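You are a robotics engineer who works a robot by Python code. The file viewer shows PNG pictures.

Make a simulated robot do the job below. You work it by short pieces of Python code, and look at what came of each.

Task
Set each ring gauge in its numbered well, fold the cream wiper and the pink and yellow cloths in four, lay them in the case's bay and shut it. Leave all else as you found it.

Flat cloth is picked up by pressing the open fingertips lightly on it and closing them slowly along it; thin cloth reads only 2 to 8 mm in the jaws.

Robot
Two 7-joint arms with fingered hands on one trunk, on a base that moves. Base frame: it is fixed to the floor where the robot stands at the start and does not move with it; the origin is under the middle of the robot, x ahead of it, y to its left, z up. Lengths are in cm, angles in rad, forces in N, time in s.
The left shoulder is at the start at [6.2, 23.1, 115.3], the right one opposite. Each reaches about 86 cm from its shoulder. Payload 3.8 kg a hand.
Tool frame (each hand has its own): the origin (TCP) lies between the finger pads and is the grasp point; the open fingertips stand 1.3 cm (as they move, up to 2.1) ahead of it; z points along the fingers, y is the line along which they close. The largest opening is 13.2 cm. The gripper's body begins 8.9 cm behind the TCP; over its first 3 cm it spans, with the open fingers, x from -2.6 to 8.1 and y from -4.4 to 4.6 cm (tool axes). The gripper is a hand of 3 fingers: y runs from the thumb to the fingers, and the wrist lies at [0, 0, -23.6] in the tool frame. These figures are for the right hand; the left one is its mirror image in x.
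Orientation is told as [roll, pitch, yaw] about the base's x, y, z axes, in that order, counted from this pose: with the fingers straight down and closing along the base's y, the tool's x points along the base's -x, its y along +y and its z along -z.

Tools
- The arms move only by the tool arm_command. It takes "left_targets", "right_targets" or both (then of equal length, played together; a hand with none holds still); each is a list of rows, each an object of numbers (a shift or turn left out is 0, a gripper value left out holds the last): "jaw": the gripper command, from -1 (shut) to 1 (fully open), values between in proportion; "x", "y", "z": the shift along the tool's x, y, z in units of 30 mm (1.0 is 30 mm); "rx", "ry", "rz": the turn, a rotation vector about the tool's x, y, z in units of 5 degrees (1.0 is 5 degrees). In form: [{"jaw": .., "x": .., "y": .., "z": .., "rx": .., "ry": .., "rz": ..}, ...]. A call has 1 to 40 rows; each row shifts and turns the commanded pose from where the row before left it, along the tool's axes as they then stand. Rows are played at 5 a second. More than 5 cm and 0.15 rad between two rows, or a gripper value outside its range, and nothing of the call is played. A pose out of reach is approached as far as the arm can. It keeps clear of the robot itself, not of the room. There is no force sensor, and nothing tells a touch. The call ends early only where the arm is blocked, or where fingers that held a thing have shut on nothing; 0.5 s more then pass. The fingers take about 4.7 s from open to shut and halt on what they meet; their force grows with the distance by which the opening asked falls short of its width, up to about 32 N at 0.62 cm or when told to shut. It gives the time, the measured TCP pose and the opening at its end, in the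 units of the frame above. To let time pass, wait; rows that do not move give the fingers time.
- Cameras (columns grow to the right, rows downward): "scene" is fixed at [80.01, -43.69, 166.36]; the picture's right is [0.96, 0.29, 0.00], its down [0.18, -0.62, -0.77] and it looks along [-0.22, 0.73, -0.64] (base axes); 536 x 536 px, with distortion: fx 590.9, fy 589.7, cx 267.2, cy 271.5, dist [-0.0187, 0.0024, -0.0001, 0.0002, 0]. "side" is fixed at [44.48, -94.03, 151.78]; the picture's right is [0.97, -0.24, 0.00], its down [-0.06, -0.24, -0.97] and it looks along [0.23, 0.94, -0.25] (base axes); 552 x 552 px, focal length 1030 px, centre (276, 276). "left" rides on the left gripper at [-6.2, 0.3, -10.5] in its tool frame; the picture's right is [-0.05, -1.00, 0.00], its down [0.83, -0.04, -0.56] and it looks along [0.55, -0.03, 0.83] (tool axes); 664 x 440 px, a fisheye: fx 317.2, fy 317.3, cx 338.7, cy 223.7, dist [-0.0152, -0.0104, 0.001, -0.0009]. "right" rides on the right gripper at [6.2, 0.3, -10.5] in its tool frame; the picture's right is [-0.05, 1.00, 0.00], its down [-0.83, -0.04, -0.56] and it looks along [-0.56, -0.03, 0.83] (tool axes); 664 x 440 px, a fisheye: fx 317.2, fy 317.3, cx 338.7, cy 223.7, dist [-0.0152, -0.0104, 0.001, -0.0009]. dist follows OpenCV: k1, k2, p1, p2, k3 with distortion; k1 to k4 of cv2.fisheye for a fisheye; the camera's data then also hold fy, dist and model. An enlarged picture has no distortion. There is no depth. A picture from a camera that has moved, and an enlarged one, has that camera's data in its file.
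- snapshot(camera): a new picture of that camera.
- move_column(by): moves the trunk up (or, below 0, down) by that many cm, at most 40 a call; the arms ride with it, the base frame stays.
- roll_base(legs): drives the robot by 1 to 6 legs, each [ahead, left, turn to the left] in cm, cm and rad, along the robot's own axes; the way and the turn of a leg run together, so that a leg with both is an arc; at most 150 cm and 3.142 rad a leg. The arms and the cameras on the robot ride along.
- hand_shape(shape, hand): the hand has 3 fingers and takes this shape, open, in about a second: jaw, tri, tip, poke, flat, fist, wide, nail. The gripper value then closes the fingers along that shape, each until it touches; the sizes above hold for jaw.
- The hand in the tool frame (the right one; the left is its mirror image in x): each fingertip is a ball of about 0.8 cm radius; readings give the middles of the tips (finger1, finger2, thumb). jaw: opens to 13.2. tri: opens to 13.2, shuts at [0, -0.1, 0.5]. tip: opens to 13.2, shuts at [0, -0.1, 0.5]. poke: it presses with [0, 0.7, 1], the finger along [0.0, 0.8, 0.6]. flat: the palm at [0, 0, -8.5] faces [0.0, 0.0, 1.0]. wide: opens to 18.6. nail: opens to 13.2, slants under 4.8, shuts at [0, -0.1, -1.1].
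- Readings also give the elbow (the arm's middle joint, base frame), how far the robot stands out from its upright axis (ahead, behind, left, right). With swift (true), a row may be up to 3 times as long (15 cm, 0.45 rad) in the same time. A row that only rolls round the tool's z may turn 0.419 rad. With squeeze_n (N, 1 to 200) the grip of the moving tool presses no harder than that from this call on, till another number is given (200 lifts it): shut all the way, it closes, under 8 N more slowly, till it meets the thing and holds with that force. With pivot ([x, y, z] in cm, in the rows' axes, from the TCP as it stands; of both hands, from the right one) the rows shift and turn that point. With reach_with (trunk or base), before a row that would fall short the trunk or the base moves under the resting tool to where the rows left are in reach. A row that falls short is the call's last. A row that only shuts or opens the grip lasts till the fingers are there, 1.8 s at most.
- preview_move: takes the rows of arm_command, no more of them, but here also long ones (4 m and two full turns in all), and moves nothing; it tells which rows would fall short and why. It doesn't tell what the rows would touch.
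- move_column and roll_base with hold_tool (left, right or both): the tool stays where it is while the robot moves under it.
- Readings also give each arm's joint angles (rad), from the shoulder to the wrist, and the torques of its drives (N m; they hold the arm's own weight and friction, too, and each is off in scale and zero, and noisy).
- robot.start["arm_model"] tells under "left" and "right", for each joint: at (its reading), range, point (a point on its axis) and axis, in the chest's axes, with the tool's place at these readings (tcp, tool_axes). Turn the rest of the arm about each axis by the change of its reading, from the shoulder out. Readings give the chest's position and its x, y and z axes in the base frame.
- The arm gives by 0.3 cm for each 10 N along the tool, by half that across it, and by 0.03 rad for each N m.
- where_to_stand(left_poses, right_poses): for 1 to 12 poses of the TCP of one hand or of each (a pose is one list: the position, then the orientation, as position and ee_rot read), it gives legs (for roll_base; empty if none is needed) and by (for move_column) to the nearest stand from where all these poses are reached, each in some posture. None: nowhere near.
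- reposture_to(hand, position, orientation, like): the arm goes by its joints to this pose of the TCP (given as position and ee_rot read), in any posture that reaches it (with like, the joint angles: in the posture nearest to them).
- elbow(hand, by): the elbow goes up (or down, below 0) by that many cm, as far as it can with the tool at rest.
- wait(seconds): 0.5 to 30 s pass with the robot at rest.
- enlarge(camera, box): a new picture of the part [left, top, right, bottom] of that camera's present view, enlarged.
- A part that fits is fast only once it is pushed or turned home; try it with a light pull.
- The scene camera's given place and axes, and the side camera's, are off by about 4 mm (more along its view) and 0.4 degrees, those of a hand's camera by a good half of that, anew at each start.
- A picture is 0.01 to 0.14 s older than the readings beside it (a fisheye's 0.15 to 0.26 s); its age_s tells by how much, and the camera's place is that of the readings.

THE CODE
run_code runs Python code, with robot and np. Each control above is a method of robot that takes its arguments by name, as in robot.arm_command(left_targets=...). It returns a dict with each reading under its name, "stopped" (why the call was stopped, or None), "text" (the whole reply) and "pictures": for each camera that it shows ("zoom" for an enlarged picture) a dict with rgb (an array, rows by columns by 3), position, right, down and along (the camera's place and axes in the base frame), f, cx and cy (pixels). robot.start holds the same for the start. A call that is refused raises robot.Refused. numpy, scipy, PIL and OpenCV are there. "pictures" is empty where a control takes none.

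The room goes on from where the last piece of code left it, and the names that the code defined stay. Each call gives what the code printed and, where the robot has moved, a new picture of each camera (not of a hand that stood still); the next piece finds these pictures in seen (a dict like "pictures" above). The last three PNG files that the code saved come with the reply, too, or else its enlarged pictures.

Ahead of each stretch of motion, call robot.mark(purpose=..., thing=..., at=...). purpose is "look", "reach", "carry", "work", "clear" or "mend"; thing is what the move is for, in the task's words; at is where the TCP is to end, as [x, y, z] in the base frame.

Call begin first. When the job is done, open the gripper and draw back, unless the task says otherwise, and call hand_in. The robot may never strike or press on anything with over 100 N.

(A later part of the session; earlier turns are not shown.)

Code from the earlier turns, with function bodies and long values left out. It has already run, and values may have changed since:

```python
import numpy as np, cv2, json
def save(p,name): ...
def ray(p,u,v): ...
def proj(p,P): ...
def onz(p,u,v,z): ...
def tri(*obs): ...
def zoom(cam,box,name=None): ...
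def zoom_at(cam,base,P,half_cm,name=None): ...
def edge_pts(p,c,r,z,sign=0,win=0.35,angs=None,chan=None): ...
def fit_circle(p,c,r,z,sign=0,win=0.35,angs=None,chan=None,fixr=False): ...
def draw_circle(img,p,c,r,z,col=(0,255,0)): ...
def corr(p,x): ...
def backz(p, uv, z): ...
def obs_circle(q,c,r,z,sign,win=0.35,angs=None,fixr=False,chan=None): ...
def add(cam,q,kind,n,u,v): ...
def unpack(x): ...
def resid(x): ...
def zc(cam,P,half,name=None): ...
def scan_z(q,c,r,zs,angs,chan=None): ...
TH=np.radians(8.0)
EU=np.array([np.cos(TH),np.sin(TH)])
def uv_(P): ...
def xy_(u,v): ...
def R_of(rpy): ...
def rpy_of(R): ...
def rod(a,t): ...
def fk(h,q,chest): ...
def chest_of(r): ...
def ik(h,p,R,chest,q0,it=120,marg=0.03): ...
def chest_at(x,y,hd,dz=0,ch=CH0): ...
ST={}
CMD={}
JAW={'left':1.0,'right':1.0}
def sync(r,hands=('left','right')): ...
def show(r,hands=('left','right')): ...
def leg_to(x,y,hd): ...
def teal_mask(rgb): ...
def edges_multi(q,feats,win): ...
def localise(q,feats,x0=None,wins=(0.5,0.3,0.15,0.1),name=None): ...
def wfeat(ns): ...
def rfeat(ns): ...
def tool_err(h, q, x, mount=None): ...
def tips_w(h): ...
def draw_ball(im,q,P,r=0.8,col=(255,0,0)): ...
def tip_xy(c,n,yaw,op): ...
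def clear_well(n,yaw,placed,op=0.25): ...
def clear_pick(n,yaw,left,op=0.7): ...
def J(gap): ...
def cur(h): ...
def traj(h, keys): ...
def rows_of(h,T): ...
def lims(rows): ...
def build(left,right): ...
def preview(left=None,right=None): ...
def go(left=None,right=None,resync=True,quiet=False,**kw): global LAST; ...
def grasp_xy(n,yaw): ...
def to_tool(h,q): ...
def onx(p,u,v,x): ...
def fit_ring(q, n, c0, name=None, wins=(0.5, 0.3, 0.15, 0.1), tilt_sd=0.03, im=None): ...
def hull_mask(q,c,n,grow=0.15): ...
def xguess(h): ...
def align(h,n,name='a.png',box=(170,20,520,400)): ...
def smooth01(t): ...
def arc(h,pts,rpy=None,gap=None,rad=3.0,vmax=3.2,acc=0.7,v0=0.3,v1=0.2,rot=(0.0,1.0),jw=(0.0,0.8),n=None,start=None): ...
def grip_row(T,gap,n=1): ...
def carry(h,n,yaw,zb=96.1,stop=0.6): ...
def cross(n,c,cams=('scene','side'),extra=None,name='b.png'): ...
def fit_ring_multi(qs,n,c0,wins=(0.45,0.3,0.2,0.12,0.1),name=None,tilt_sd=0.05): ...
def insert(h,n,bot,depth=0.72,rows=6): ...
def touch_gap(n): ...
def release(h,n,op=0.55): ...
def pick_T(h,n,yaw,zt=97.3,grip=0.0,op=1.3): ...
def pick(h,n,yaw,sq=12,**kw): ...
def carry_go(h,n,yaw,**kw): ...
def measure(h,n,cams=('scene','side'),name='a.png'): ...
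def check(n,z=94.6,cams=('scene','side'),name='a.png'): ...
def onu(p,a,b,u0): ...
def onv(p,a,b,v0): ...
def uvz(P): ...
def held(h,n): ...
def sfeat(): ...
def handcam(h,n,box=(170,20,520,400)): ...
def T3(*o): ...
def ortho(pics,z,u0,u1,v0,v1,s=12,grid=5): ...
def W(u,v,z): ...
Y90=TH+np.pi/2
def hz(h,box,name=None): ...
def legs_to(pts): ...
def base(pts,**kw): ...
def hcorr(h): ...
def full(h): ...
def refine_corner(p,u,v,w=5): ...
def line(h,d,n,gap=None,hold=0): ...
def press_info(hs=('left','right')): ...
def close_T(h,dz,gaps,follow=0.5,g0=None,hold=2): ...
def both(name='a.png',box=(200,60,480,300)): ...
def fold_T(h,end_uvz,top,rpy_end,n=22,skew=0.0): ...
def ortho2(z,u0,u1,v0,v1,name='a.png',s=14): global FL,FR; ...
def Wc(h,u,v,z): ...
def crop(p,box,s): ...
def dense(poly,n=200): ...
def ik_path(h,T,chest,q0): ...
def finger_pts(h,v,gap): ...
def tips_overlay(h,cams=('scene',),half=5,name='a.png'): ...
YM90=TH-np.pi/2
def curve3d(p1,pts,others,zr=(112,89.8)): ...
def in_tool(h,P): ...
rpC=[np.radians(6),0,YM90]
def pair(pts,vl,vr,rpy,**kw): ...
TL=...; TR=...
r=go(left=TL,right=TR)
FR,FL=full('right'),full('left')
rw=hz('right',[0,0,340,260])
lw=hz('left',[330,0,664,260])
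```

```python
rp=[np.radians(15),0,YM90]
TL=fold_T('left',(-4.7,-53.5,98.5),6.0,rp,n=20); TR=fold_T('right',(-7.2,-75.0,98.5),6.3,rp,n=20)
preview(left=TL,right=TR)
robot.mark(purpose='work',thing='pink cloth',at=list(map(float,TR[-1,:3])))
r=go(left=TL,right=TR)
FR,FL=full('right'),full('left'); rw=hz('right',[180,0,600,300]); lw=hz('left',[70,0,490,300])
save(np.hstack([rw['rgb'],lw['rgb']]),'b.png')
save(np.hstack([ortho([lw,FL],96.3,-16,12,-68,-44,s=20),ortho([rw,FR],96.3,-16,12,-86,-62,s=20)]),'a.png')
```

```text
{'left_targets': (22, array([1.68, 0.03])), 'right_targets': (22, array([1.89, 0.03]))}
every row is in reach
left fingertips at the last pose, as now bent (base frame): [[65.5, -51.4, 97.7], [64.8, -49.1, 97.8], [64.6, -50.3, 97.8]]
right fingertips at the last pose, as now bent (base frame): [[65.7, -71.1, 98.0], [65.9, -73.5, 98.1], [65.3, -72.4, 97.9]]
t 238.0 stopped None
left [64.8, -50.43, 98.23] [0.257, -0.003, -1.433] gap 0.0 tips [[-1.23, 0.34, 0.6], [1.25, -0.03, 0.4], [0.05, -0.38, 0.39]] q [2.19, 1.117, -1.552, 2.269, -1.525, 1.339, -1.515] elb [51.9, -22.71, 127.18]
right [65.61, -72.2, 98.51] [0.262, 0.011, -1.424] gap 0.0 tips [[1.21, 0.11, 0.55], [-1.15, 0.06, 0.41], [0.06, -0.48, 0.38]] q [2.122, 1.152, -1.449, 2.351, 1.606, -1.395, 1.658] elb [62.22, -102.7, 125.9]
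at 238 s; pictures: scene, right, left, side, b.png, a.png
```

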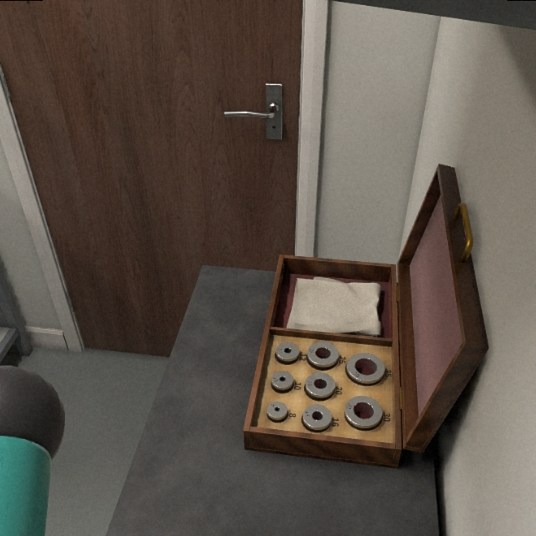

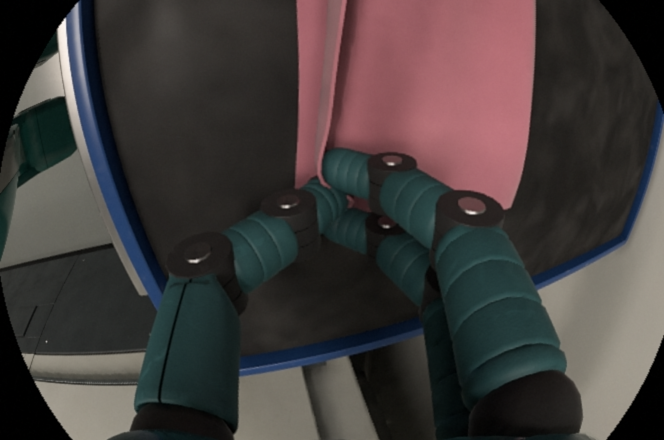

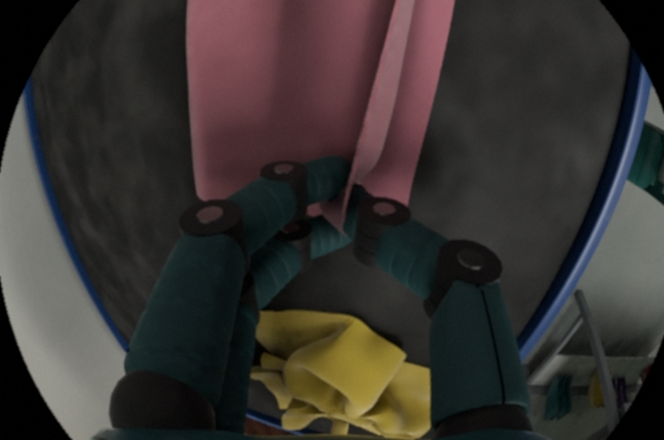

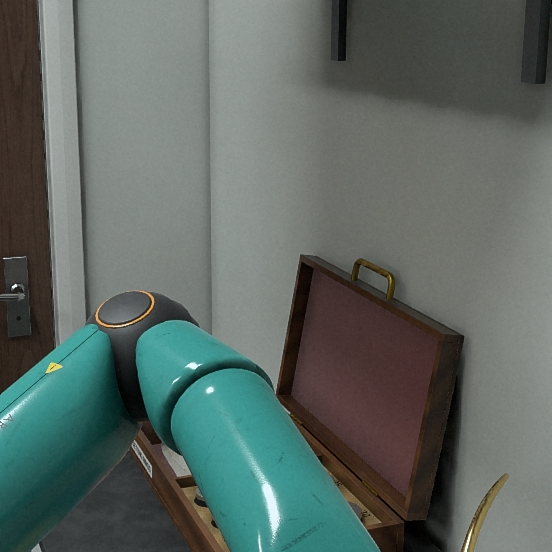

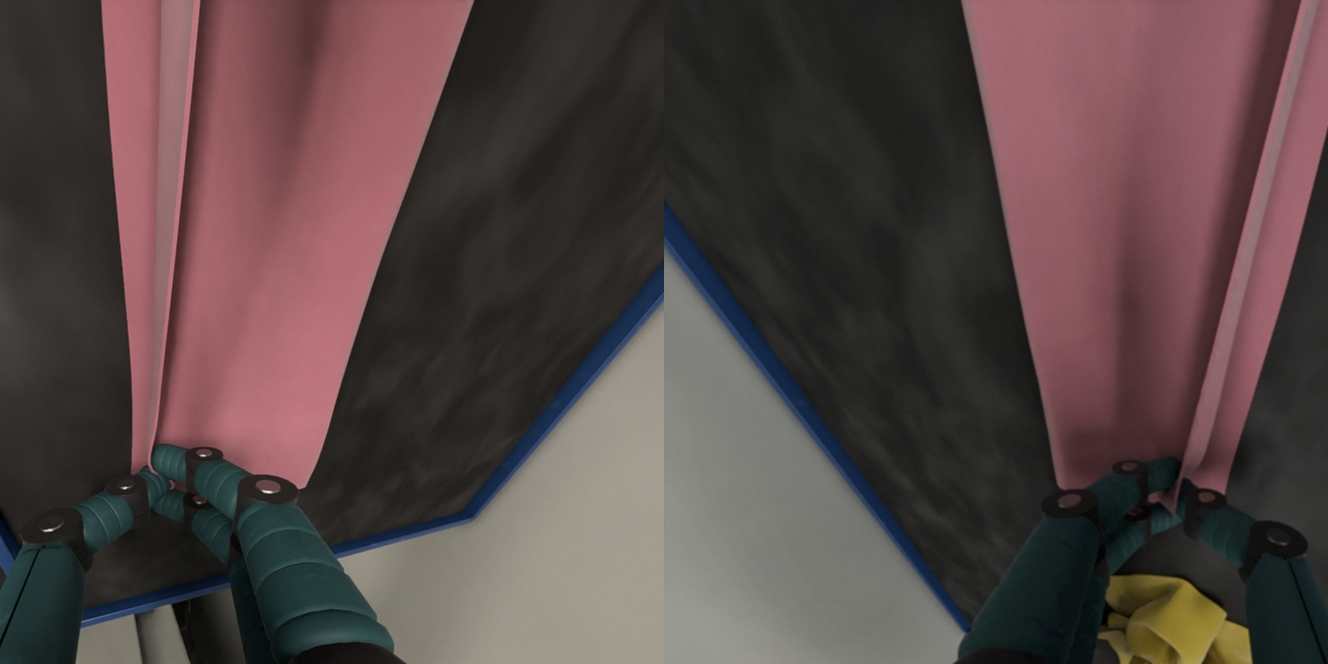

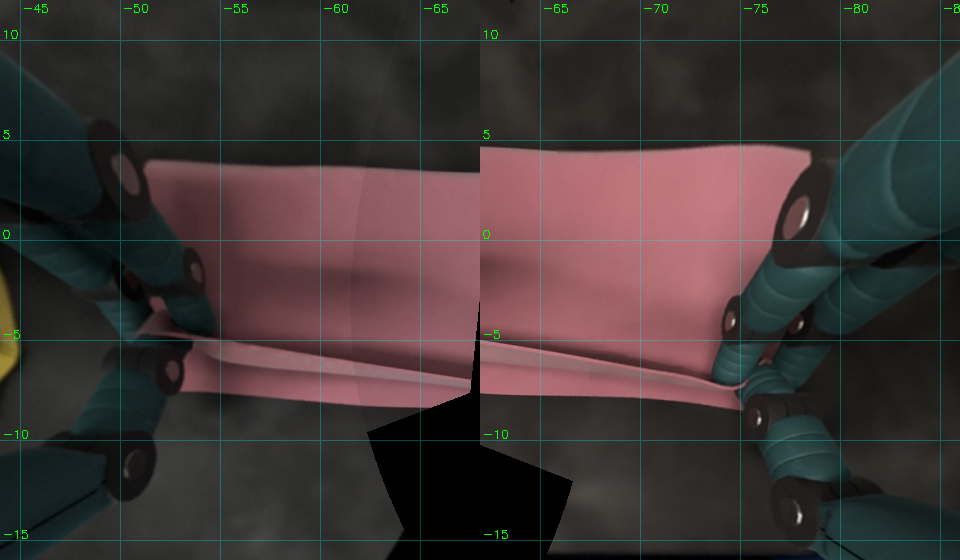

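```python
robot.mark(purpose='clear',thing='pink cloth',at=list(map(float,cur('right')[:3]+[0,0,6])))
def sweep(h):
    s=np.r_[cur(h),JAW[h]]; T=np.tile(s,(7,1))
    T[:,6]=[J(g) for g in (1.3,1.3,1.8,2.3,2.8,3.2,3.2)]
    T[:,:2]-=np.outer([0,0.3,1.0,1.9,2.8,3.5,3.9],EU); T[:,2]+=[0,0,0,0.05,0.2,0.6,1.3]
    return T
TL=sweep('left'); TR=sweep('right')
TL2=arc('left',[TL[-1,:3]+[0,0,4],W(-2.6,-62.5,103.5)],[0,0,TH],gap=4.6,rad=3,rot=(0.1,1),n=19,start=TL[-1],v0=0.7)
TR2=arc('right',[TR[-1,:3]+[0,0,5],W(-11,-84,106)],[0,0,TH+np.radians(50)],gap=9.0,rad=3,rot=(0.1,1),n=30,start=TR[-1],v0=0.7)
TL=np.vstack([TL,TL2]); TR=np.vstack([TR,TR2,TR2[-1:]])
preview(left=TL,right=TR)
r=go(left=TL,right=TR)
ortho2(96.7,-17,12,-86,-44,s=16)
```

```text
{'left_targets': (38, array([1.23, 0.14])), 'right_targets': (38, array([0.91, 0.14]))}
every row is in reach
left fingertips at the last pose, as now bent (base frame): [[69.5, -58.5, 102.8], [67.2, -59.2, 103.0], [68.4, -59.4, 103.1]]
right fingertips at the last pose, as now bent (base frame): [[62.2, -82.7, 105.5], [63.6, -80.7, 105.6], [63.4, -82.0, 105.6]]
t 246.7 stopped None
left [68.43, -58.97, 103.5] [-0.004, -0.005, 0.143] gap 4.33 tips [[-1.25, 3.06, 0.59], [1.25, 3.08, 0.61], [0.02, -3.26, 0.43]] q [2.382, 0.819, -1.637, 1.752, -1.066, 1.388, -0.22] elb [55.28, -32.2, 131.08]
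right [62.94, -81.64, 106.03] [-0.003, 0.002, 1.005] gap 8.92 tips [[1.19, 5.26, 0.57], [-1.14, 5.28, 0.59], [0.05, -5.36, 0.41]] q [1.998, 1.433, -1.096, 2.246, 2.051, -1.7, -1.117] elb [56.99, -110.4, 124.59]
at 247 s; pictures: scene, right, left, side, a.png
```

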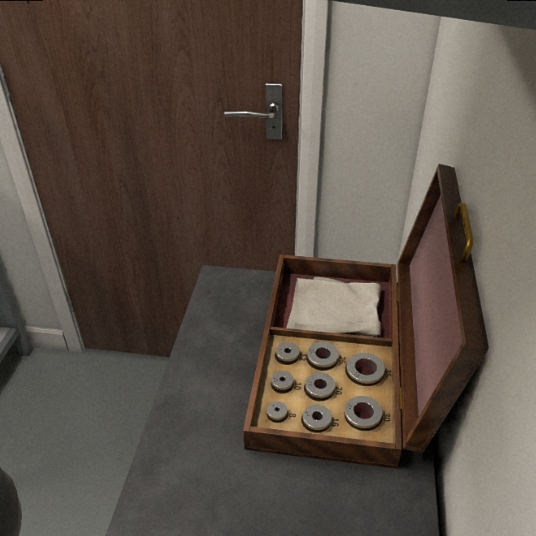

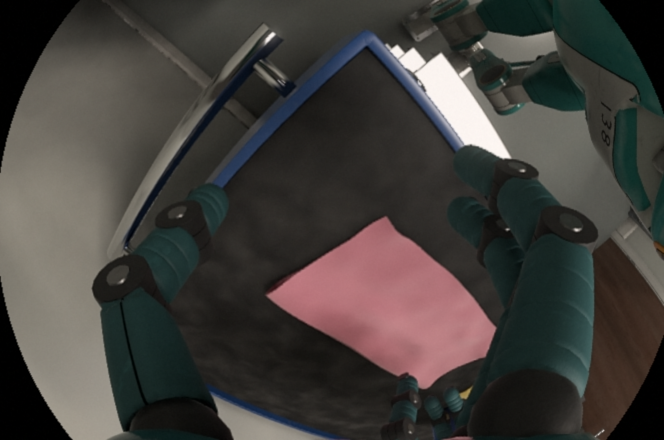

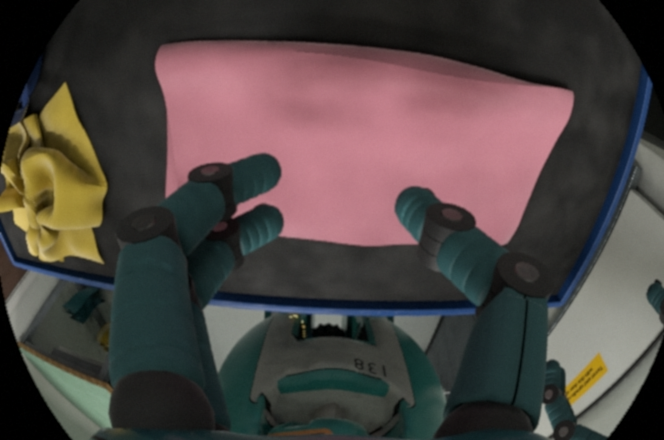

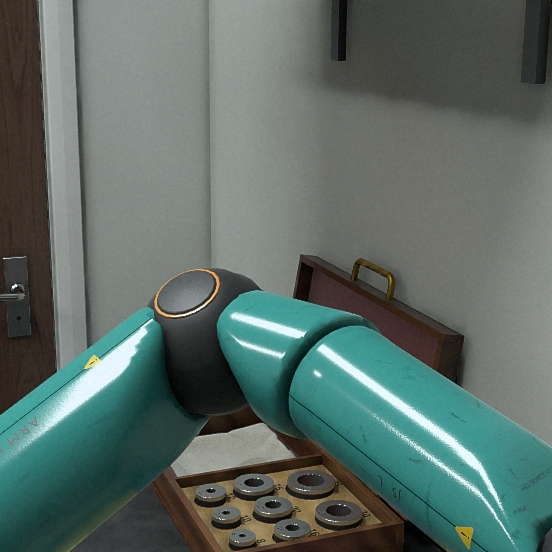

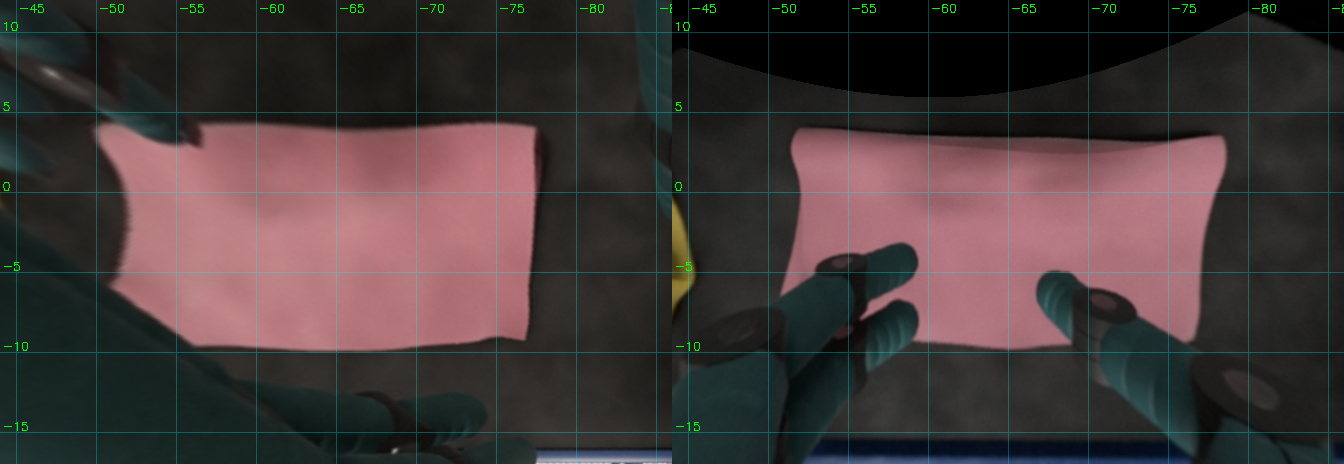

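```python
P=np.r_[Wc('left',-2.5,-64.0,0)[:2],97.05]
robot.mark(purpose='reach',thing='pink cloth',at=list(map(float,P)))
T=arc('left',[P+[0,0,3],P],[np.radians(3),0,TH-np.radians(1)],gap=4.0,rad=2.5,vmax=1.6,v1=0.12,rot=(0,0.7)); T=np.vstack([T,T[-1:]])
r=go(left=T,resync=False); press_info(['left'])
both(box=(200,60,520,420));
```

```text
t 248.6 stopped None
left [68.43, -60.37, 97.1] [0.051, 0.005, 0.121] gap 3.96 tips [[-1.2, 2.79, 0.45], [1.15, 2.81, 0.51], [-0.05, -2.89, 0.4]] q [2.325, 0.709, -1.716, 1.747, -1.138, 1.306, -0.185] elb [57.52, -35.01, 128.8]
left measured-commanded [-0.06 -0.01  0.05] tips z [np.float64(97.21), np.float64(97.16), np.float64(96.97)] torques [8.97, 4.63, 5.51, -3.62, 0.06, 0.11, 0.02]
at 249 s; pictures: scene, left, side, a.png
```

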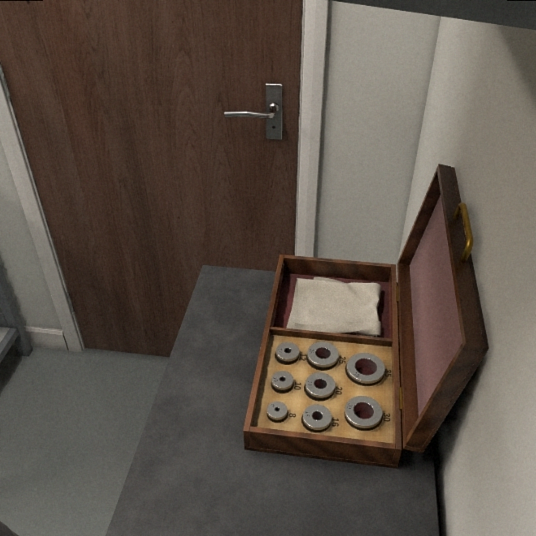

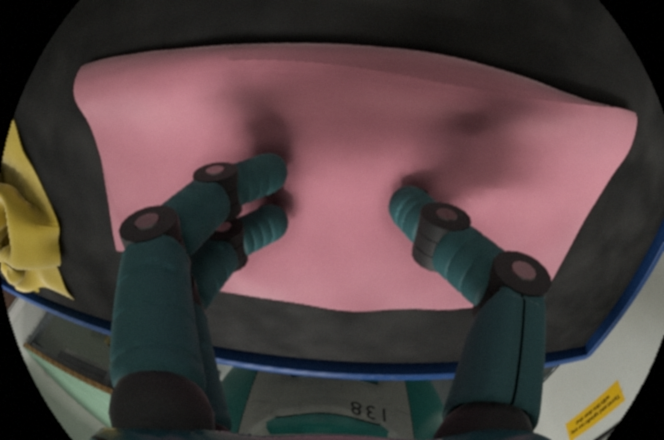

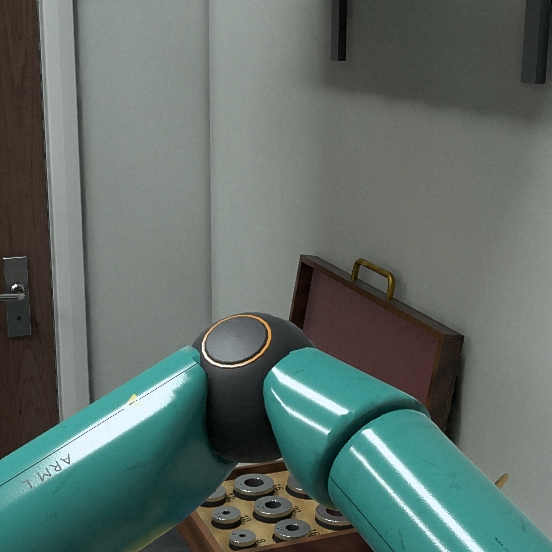

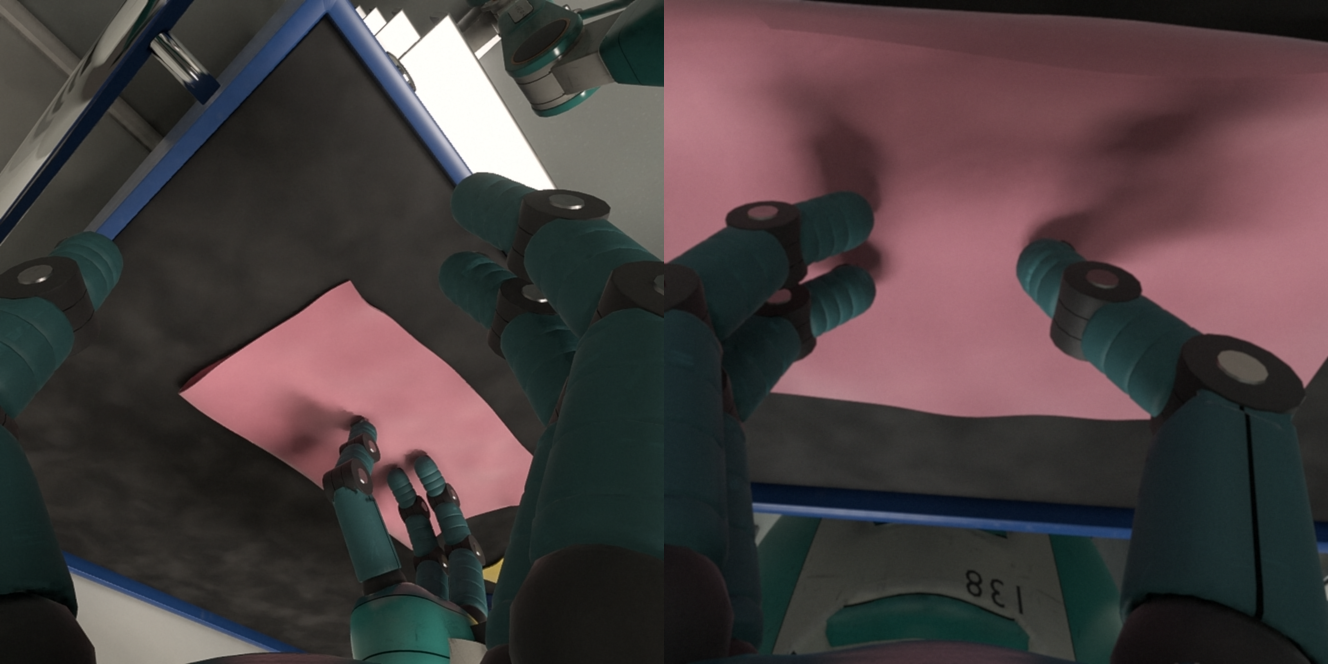

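```python
import inspect
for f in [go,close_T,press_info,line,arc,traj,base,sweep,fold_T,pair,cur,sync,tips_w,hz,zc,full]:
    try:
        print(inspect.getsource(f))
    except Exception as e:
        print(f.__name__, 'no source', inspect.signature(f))
print(CMD, JAW)
```

```text
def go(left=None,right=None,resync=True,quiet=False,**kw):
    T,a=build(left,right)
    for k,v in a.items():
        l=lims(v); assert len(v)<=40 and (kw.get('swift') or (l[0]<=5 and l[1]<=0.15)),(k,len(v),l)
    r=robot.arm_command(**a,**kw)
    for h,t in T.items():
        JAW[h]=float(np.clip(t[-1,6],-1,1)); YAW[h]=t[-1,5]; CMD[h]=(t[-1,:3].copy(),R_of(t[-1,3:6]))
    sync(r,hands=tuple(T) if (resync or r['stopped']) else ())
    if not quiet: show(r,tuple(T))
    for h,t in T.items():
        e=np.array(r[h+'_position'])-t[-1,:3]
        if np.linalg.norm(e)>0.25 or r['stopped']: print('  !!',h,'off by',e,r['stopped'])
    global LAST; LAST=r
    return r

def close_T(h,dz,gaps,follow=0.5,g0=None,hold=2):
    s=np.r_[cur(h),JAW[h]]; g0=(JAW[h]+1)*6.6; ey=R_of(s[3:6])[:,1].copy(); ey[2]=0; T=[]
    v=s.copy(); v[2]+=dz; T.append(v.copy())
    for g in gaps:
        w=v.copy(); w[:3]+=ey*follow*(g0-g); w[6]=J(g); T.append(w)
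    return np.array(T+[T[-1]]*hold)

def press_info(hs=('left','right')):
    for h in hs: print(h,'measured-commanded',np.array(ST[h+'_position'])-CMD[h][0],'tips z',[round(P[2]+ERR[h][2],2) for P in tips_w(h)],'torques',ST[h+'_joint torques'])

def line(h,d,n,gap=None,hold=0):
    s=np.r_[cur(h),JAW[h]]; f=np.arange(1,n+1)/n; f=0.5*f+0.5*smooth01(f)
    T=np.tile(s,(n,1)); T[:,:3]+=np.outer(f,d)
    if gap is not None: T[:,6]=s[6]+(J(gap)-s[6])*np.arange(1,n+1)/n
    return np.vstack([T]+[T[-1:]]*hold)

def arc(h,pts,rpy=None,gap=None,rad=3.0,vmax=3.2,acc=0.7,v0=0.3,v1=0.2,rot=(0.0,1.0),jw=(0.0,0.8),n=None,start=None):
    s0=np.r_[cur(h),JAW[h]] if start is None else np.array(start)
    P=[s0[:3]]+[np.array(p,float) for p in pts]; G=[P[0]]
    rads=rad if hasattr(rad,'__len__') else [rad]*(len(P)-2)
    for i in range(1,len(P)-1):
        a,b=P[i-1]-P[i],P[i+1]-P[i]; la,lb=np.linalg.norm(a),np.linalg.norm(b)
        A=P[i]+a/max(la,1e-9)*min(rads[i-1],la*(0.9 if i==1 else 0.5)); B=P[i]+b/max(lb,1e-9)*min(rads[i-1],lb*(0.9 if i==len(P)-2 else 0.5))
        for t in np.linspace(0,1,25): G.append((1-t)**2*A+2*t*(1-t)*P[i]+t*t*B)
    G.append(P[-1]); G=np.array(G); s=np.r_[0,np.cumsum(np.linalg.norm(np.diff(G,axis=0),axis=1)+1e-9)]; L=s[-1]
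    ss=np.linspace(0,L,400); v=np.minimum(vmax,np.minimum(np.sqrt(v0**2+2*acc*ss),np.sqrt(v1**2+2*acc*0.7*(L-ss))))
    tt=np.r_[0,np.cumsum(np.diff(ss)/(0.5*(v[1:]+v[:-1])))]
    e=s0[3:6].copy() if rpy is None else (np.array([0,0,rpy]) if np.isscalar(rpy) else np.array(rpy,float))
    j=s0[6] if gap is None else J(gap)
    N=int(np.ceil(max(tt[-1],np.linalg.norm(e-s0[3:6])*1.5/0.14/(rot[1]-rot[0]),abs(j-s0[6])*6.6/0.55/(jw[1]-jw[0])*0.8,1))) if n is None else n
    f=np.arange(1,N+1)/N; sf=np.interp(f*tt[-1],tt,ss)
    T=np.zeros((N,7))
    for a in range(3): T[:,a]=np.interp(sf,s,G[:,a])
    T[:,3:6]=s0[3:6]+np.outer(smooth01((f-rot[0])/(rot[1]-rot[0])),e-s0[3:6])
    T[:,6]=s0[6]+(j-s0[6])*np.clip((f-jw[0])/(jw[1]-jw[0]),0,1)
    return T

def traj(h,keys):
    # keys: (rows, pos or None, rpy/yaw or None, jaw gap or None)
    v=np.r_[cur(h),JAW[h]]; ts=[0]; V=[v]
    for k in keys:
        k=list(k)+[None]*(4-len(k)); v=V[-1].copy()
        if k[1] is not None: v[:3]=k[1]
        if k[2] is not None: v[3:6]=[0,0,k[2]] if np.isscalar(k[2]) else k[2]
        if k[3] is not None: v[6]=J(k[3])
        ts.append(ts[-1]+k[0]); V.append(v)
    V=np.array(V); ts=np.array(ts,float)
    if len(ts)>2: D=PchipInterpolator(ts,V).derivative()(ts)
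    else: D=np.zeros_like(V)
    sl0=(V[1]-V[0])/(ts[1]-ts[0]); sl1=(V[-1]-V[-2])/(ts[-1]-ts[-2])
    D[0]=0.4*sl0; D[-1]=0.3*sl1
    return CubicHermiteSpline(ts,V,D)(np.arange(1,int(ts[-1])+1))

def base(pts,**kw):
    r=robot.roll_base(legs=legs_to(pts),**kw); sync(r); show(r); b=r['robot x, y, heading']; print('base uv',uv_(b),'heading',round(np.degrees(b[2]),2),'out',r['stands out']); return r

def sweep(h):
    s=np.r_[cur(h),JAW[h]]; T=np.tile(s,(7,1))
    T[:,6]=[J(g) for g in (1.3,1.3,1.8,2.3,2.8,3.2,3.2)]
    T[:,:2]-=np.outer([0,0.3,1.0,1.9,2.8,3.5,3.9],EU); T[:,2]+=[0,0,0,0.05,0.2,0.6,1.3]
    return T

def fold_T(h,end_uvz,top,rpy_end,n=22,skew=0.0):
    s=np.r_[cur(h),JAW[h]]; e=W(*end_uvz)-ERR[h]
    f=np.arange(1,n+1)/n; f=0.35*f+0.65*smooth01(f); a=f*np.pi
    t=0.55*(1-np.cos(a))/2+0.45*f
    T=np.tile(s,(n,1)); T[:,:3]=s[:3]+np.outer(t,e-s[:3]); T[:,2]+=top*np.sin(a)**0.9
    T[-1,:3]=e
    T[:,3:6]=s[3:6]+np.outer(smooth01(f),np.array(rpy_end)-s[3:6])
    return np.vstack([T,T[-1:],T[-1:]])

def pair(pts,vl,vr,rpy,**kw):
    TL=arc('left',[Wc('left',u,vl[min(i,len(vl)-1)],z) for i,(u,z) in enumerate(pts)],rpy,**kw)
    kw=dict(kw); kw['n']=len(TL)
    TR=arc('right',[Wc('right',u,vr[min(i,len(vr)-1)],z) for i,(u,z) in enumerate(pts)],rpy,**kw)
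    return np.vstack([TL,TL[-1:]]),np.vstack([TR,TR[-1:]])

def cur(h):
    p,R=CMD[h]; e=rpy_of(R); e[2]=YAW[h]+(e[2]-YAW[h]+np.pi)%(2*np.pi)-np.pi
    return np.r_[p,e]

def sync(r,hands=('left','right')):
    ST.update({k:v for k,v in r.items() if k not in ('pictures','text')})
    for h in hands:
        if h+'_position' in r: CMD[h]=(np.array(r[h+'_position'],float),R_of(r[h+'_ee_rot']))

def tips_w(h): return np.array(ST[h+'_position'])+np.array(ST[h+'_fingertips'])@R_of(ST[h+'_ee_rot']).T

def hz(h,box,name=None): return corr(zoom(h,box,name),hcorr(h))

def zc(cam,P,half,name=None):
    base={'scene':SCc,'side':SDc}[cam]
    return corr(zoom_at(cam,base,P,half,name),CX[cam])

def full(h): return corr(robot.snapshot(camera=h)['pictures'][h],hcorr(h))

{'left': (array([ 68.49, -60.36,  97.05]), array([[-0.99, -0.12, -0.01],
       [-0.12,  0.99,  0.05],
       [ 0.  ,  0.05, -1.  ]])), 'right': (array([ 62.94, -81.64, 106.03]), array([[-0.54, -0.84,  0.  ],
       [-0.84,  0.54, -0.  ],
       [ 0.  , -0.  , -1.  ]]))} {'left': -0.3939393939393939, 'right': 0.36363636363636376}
at 249 s; pictures: none, as the robot has not moved
```

```python
press_info(('left',))
a=robot.snapshot(camera='left')['pictures']['left']; b=robot.snapshot(camera='right')['pictures']['right']
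save(a['rgb'],'pl') if False else None
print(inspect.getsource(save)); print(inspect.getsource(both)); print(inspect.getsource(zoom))
from PIL import Image
Image.fromarray(np.vstack([a['rgb'],b['rgb']])).save('two.png')
z=zc('scene',W(-2.5,-64,97),20,'sc1')
```

```text
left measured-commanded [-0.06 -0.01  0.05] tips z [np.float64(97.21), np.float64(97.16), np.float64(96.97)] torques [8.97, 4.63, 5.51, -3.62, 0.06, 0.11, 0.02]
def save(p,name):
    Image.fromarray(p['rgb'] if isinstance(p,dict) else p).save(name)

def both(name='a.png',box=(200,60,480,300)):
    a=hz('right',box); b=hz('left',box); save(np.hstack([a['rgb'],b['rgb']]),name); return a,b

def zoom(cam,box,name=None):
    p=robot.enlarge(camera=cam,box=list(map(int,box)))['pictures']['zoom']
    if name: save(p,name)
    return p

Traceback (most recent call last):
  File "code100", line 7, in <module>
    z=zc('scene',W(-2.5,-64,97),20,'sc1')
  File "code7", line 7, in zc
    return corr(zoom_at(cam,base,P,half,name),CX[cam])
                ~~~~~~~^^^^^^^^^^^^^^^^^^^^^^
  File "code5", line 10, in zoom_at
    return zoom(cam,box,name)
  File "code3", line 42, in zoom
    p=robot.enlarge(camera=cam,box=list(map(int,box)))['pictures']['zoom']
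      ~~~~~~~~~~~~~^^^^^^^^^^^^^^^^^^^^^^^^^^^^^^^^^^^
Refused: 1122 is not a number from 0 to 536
at 249 s; pictures: two.png
```

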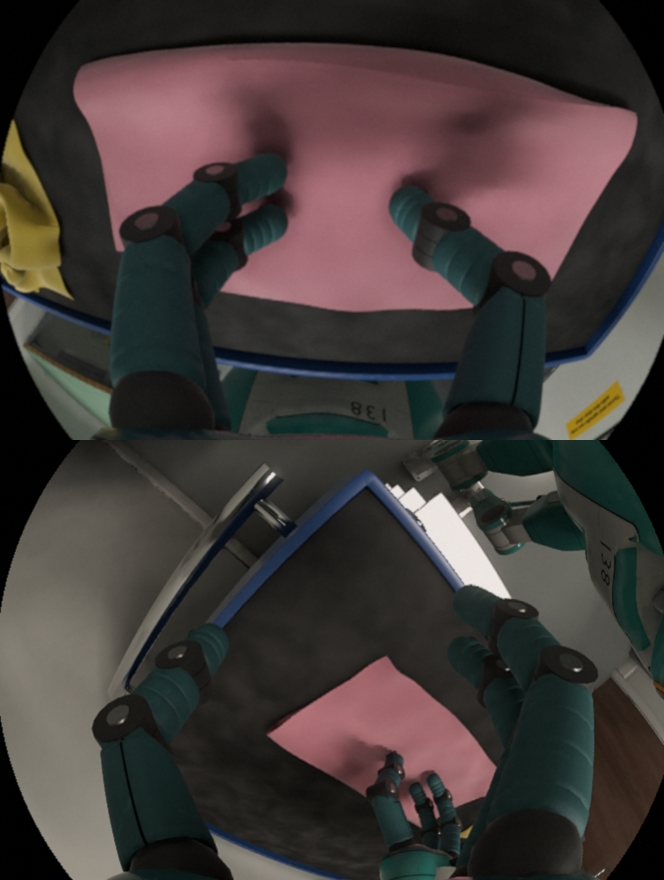

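```python
robot.mark(purpose='work',thing='pink cloth',at=list(map(float,CMD['left'][0]+[0,0,-0.25])))
T=close_T('left',-0.15,[3.6,3.2,2.8,2.4,2.0,1.6,1.2,0.8,0.4,0.0],follow=0)
T[:,3]=cur('left')[3]-np.radians(0.7)*np.sign(cur('left')[3]) if abs(cur('left')[3])>0.03 else T[:,3]
T[7:,2]-=0.05; T[9:,2]-=0.05
print(cur('left'),T[-1])
r=go(left=T,resync=False,squeeze_n=25)
press_info(('left',))
a=hz('left',(220,80,460,300)); b=hz('right',(280,220,520,440))
save(np.hstack([a['rgb'],b['rgb']]),'two.png')
```

```text
[ 68.49 -60.36  97.05   0.05   0.     0.12] [ 68.49 -60.36  96.8    0.04   0.     0.12  -1.  ]
t 252.1 stopped None
left [68.38, -60.32, 96.96] [0.042, 0.002, 0.12] gap 1.22 tips [[-1.23, 0.91, 0.25], [1.22, 1.01, 0.31], [0.03, -0.8, -0.01]] q [2.321, 0.714, -1.714, 1.756, -1.145, 1.297, -0.182] elb [57.5, -34.77, 128.7]
left measured-commanded [-0.11  0.04  0.16] tips z [np.float64(97.17), np.float64(97.12), np.float64(97.36)] torques [9.02, 4.55, 5.15, -2.88, 0.12, -0.21, 0.01]
at 252 s; pictures: scene, left, side, two.png
```

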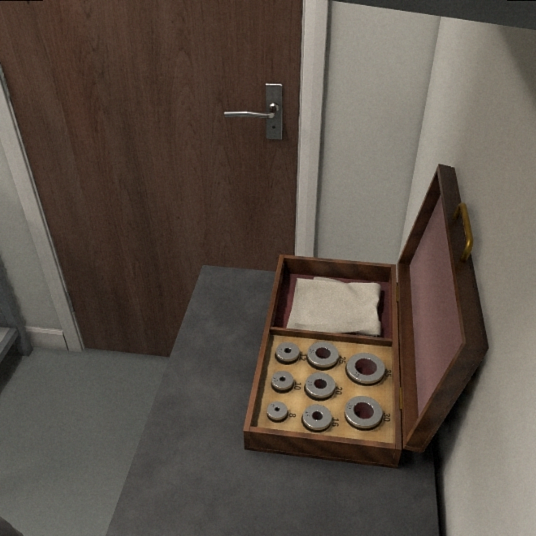

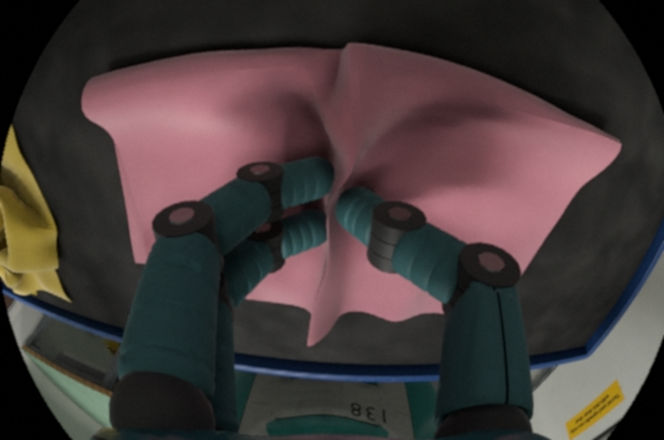

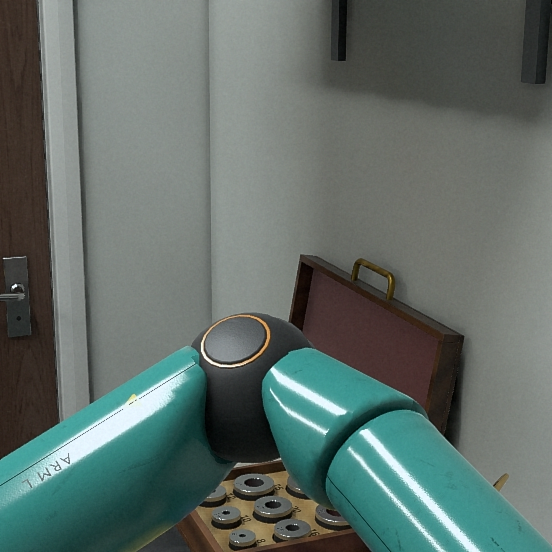

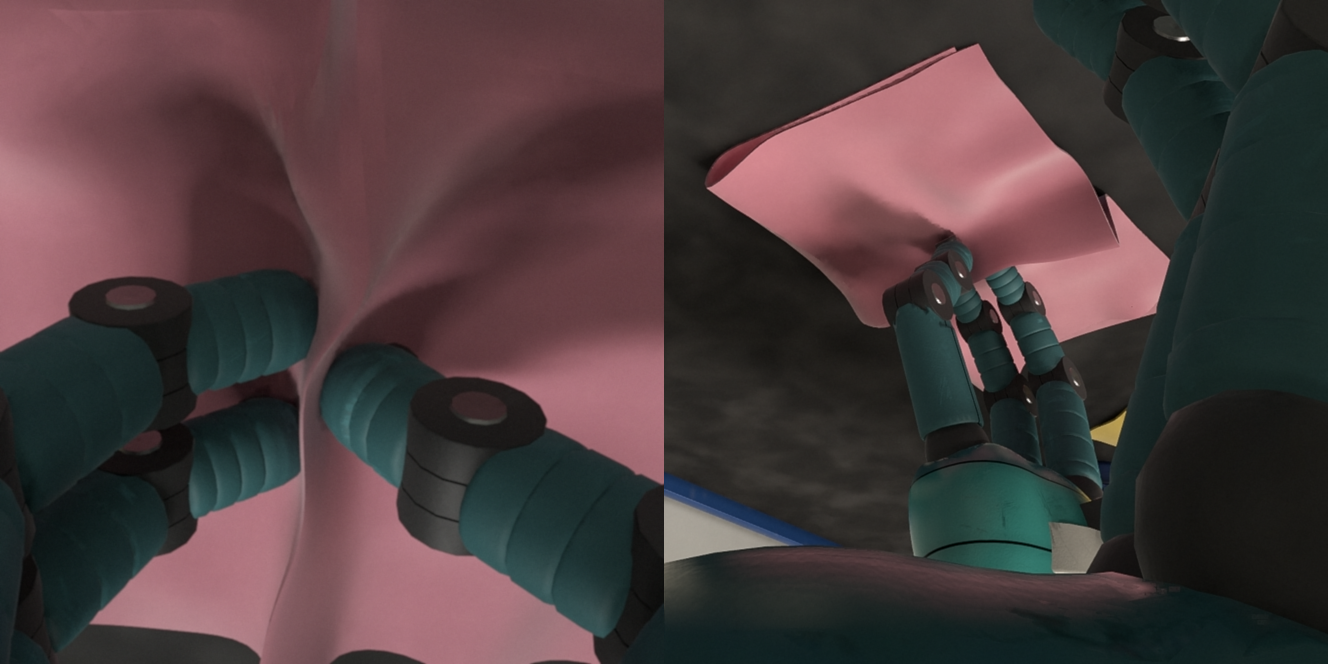

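```python
a=hz('right',(400,260,480,340)); b=hz('left',(260,260,400,400))
save(np.hstack([a['rgb'],b['rgb']]),'two.png')
```

```text
at 252 s; pictures: two.png
```

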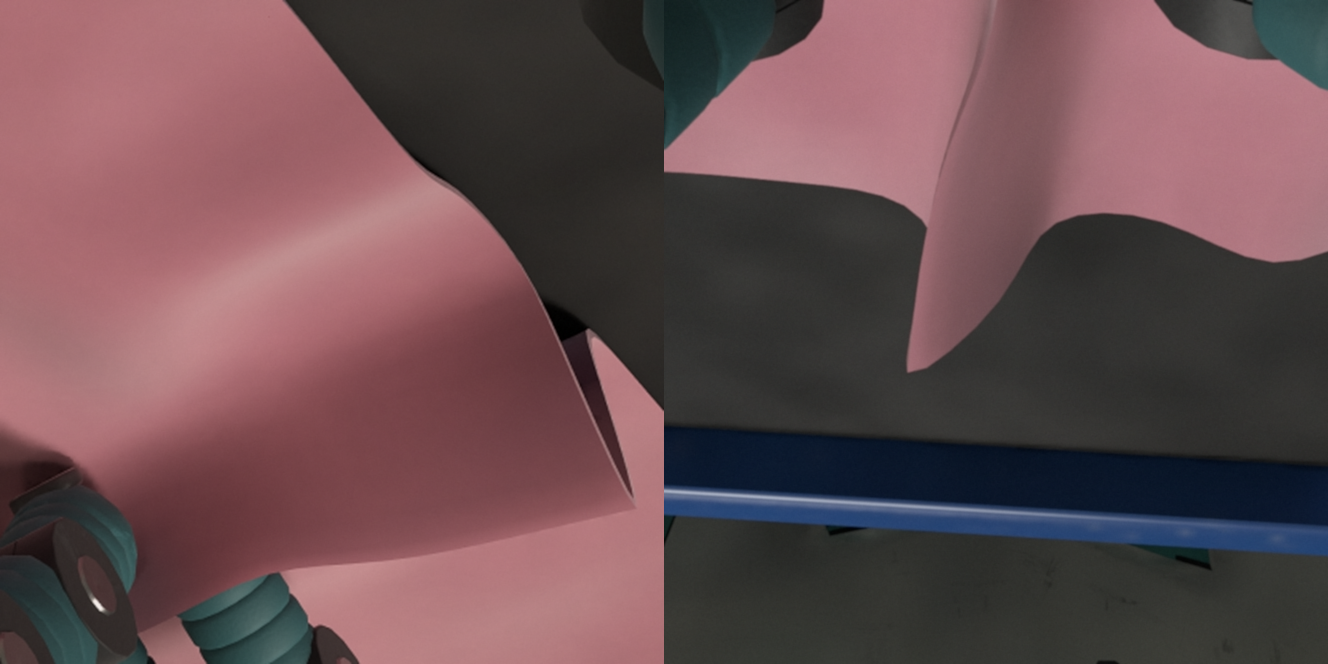

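```python
robot.mark(purpose='work',thing='pink cloth',at=list(map(float,CMD['left'][0]+[0,0,17])))
T=line('left',[0,0,6.0],7,hold=1)
T[:,3]=np.linspace(cur('left')[3],0.0,len(T))
r=go(left=T)
a=full('right'); b=hz('right',(240,180,520,440))
save(np.vstack([a['rgb'],b['rgb'][:, :664] if b['rgb'].shape[1]>=664 else np.pad(b['rgb'],((0,0),(0,664-b['rgb'].shape[1]),(0,0)))]),'two.png')
```

```text
t 253.9 stopped None
left [68.43, -60.36, 102.79] [0.005, 0.003, 0.119] gap 1.15 tips [[-1.18, 0.92, 0.41], [1.26, 0.89, 0.24], [-0.07, -0.78, 0.07]] q [2.377, 0.77, -1.637, 1.723, -1.065, 1.384, -0.229] elb [56.1, -33.71, 130.69]
at 254 s; pictures: scene, left, side, two.png
```

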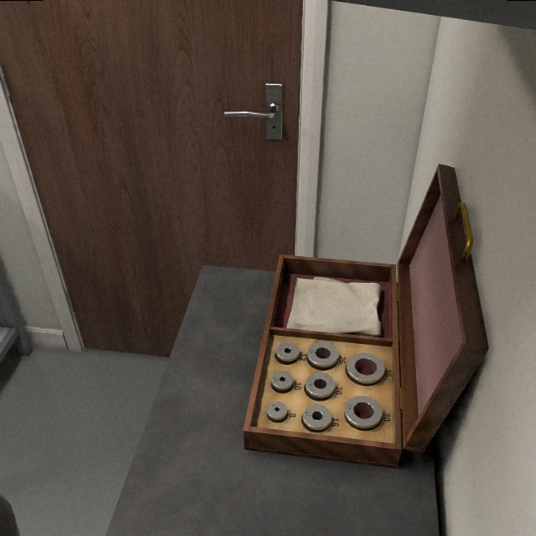

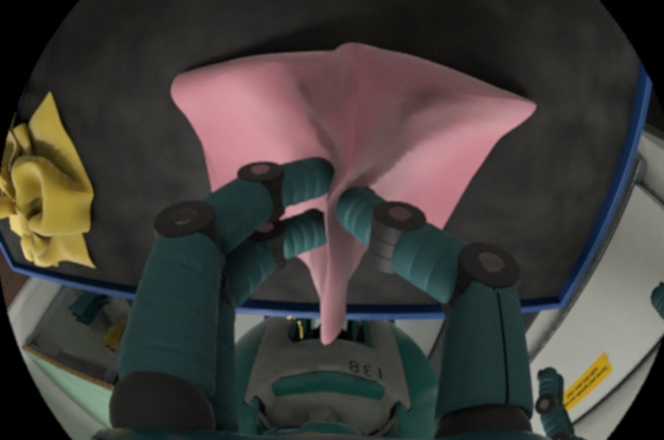

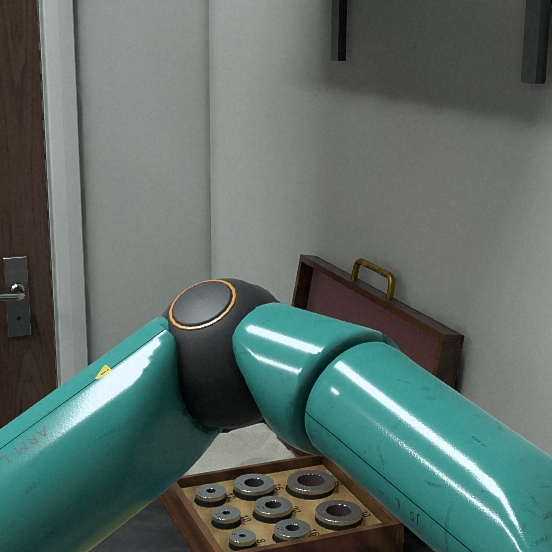

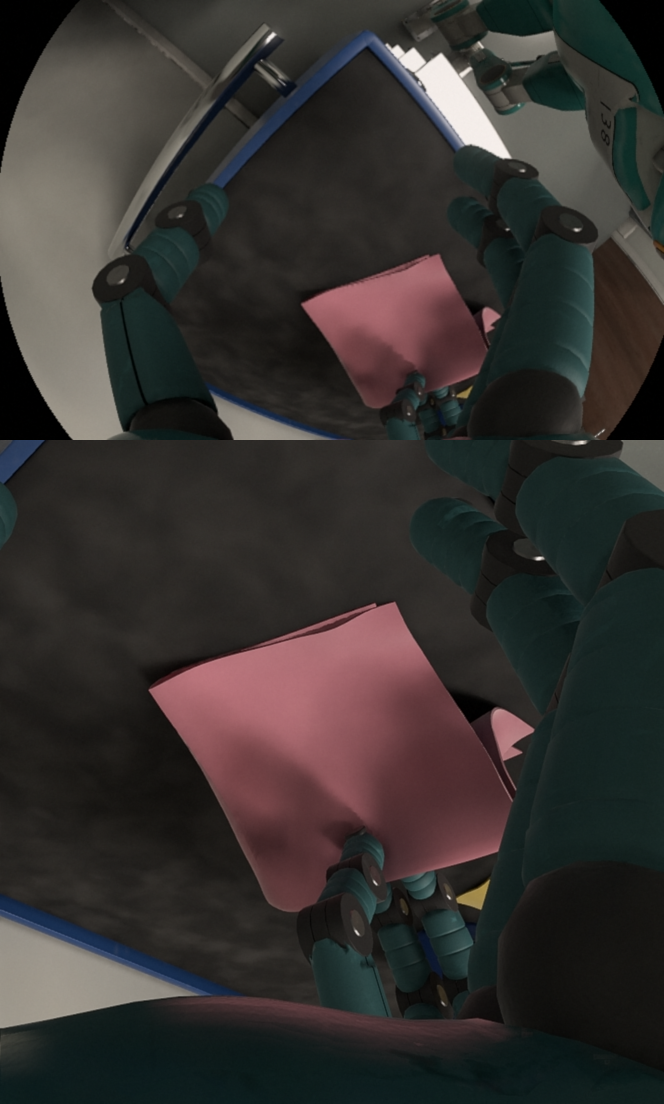

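```python
robot.mark(purpose='carry',thing='pink cloth',at=list(map(float,W(-10,-52.5,115.5))))
p=CMD['left'][0]
T=arc('left',[p+[0,0,11.5],W(-10,-52.5,115.5)],Y90,rad=[3.5],n=27,rot=(0.3,1.0),v0=0.8)
T=np.vstack([T,T[-1:]])
print(preview(left=T) if False else '')
r=go(left=T)
b=full('right'); save(b,'r.png')
```

```text
t 259.6 stopped None
left [59.64, -50.2, 115.44] [0.002, 0.002, 1.709] gap 1.07 tips [[-1.18, 0.92, 0.41], [1.26, 0.89, 0.24], [-0.07, -0.78, 0.07]] q [2.672, 1.182, -1.648, 1.957, -0.815, 1.583, 1.272] elb [45.1, -24.1, 136.61]
at 260 s; pictures: scene, left, side, r.png
```

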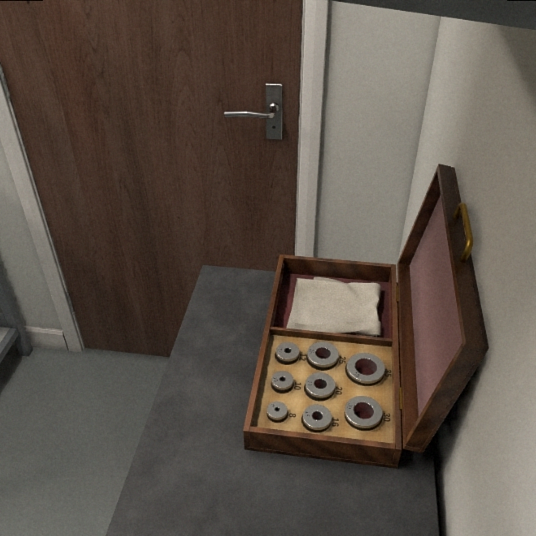

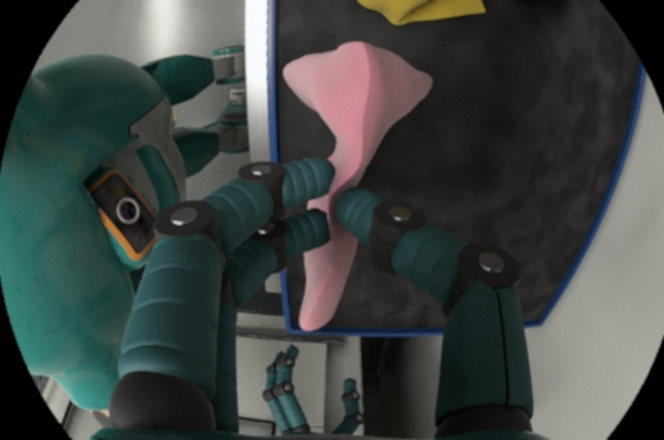

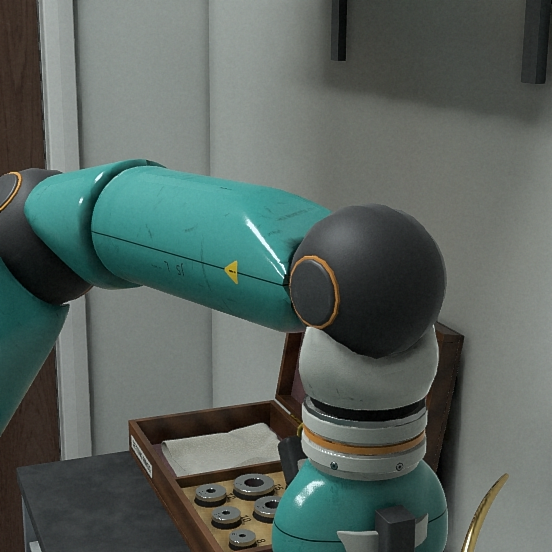

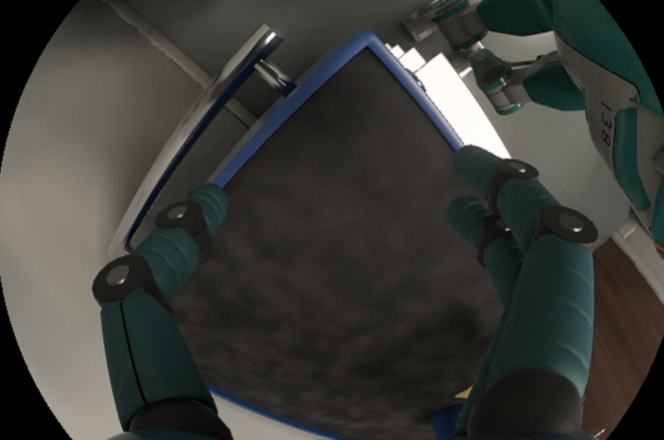

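```python
robot.mark(purpose='carry',thing='pink cloth',at=list(map(float,W(-9.3,30,115.5))))
r=base([(-45.6,-25),(-44.9,19)])
print(uvz(ST['left_position']),uvz(ST['right_position']))
P=np.array(ST['left_position'])+[0,0,-6]
a=zc('scene',P,12); b=zc('side',P,12)
save(np.hstack([a['rgb'][:536,:536],b['rgb'][:536,:536]]),'two.png'); hA,hB=a,b
```

```text
t 267.3 stopped None
left [49.52, 30.99, 115.36] [0.003, 0.004, 1.709] gap 1.07 tips [[-1.18, 0.92, 0.41], [1.26, 0.89, 0.24], [-0.07, -0.78, 0.07]] q [2.67, 1.182, -1.648, 1.955, -0.815, 1.583, 1.271] elb [34.99, 57.0, 136.61]
right [52.85, -0.41, 106.02] [-0.005, 0.004, 1.005] gap 8.92 tips [[1.19, 5.26, 0.57], [-1.14, 5.28, 0.59], [0.05, -5.36, 0.41]] q [1.997, 1.431, -1.098, 2.246, 2.049, -1.7, -1.117] elb [46.9, -29.31, 124.6]
base uv [-44.81  17.98] heading 7.73 out [42.0, 28.0, 46.0, 54.0]
[ -8.68  29.38 115.36] [ -9.76  -2.17 106.02]
at 267 s; pictures: scene, right, left, side, two.png
```

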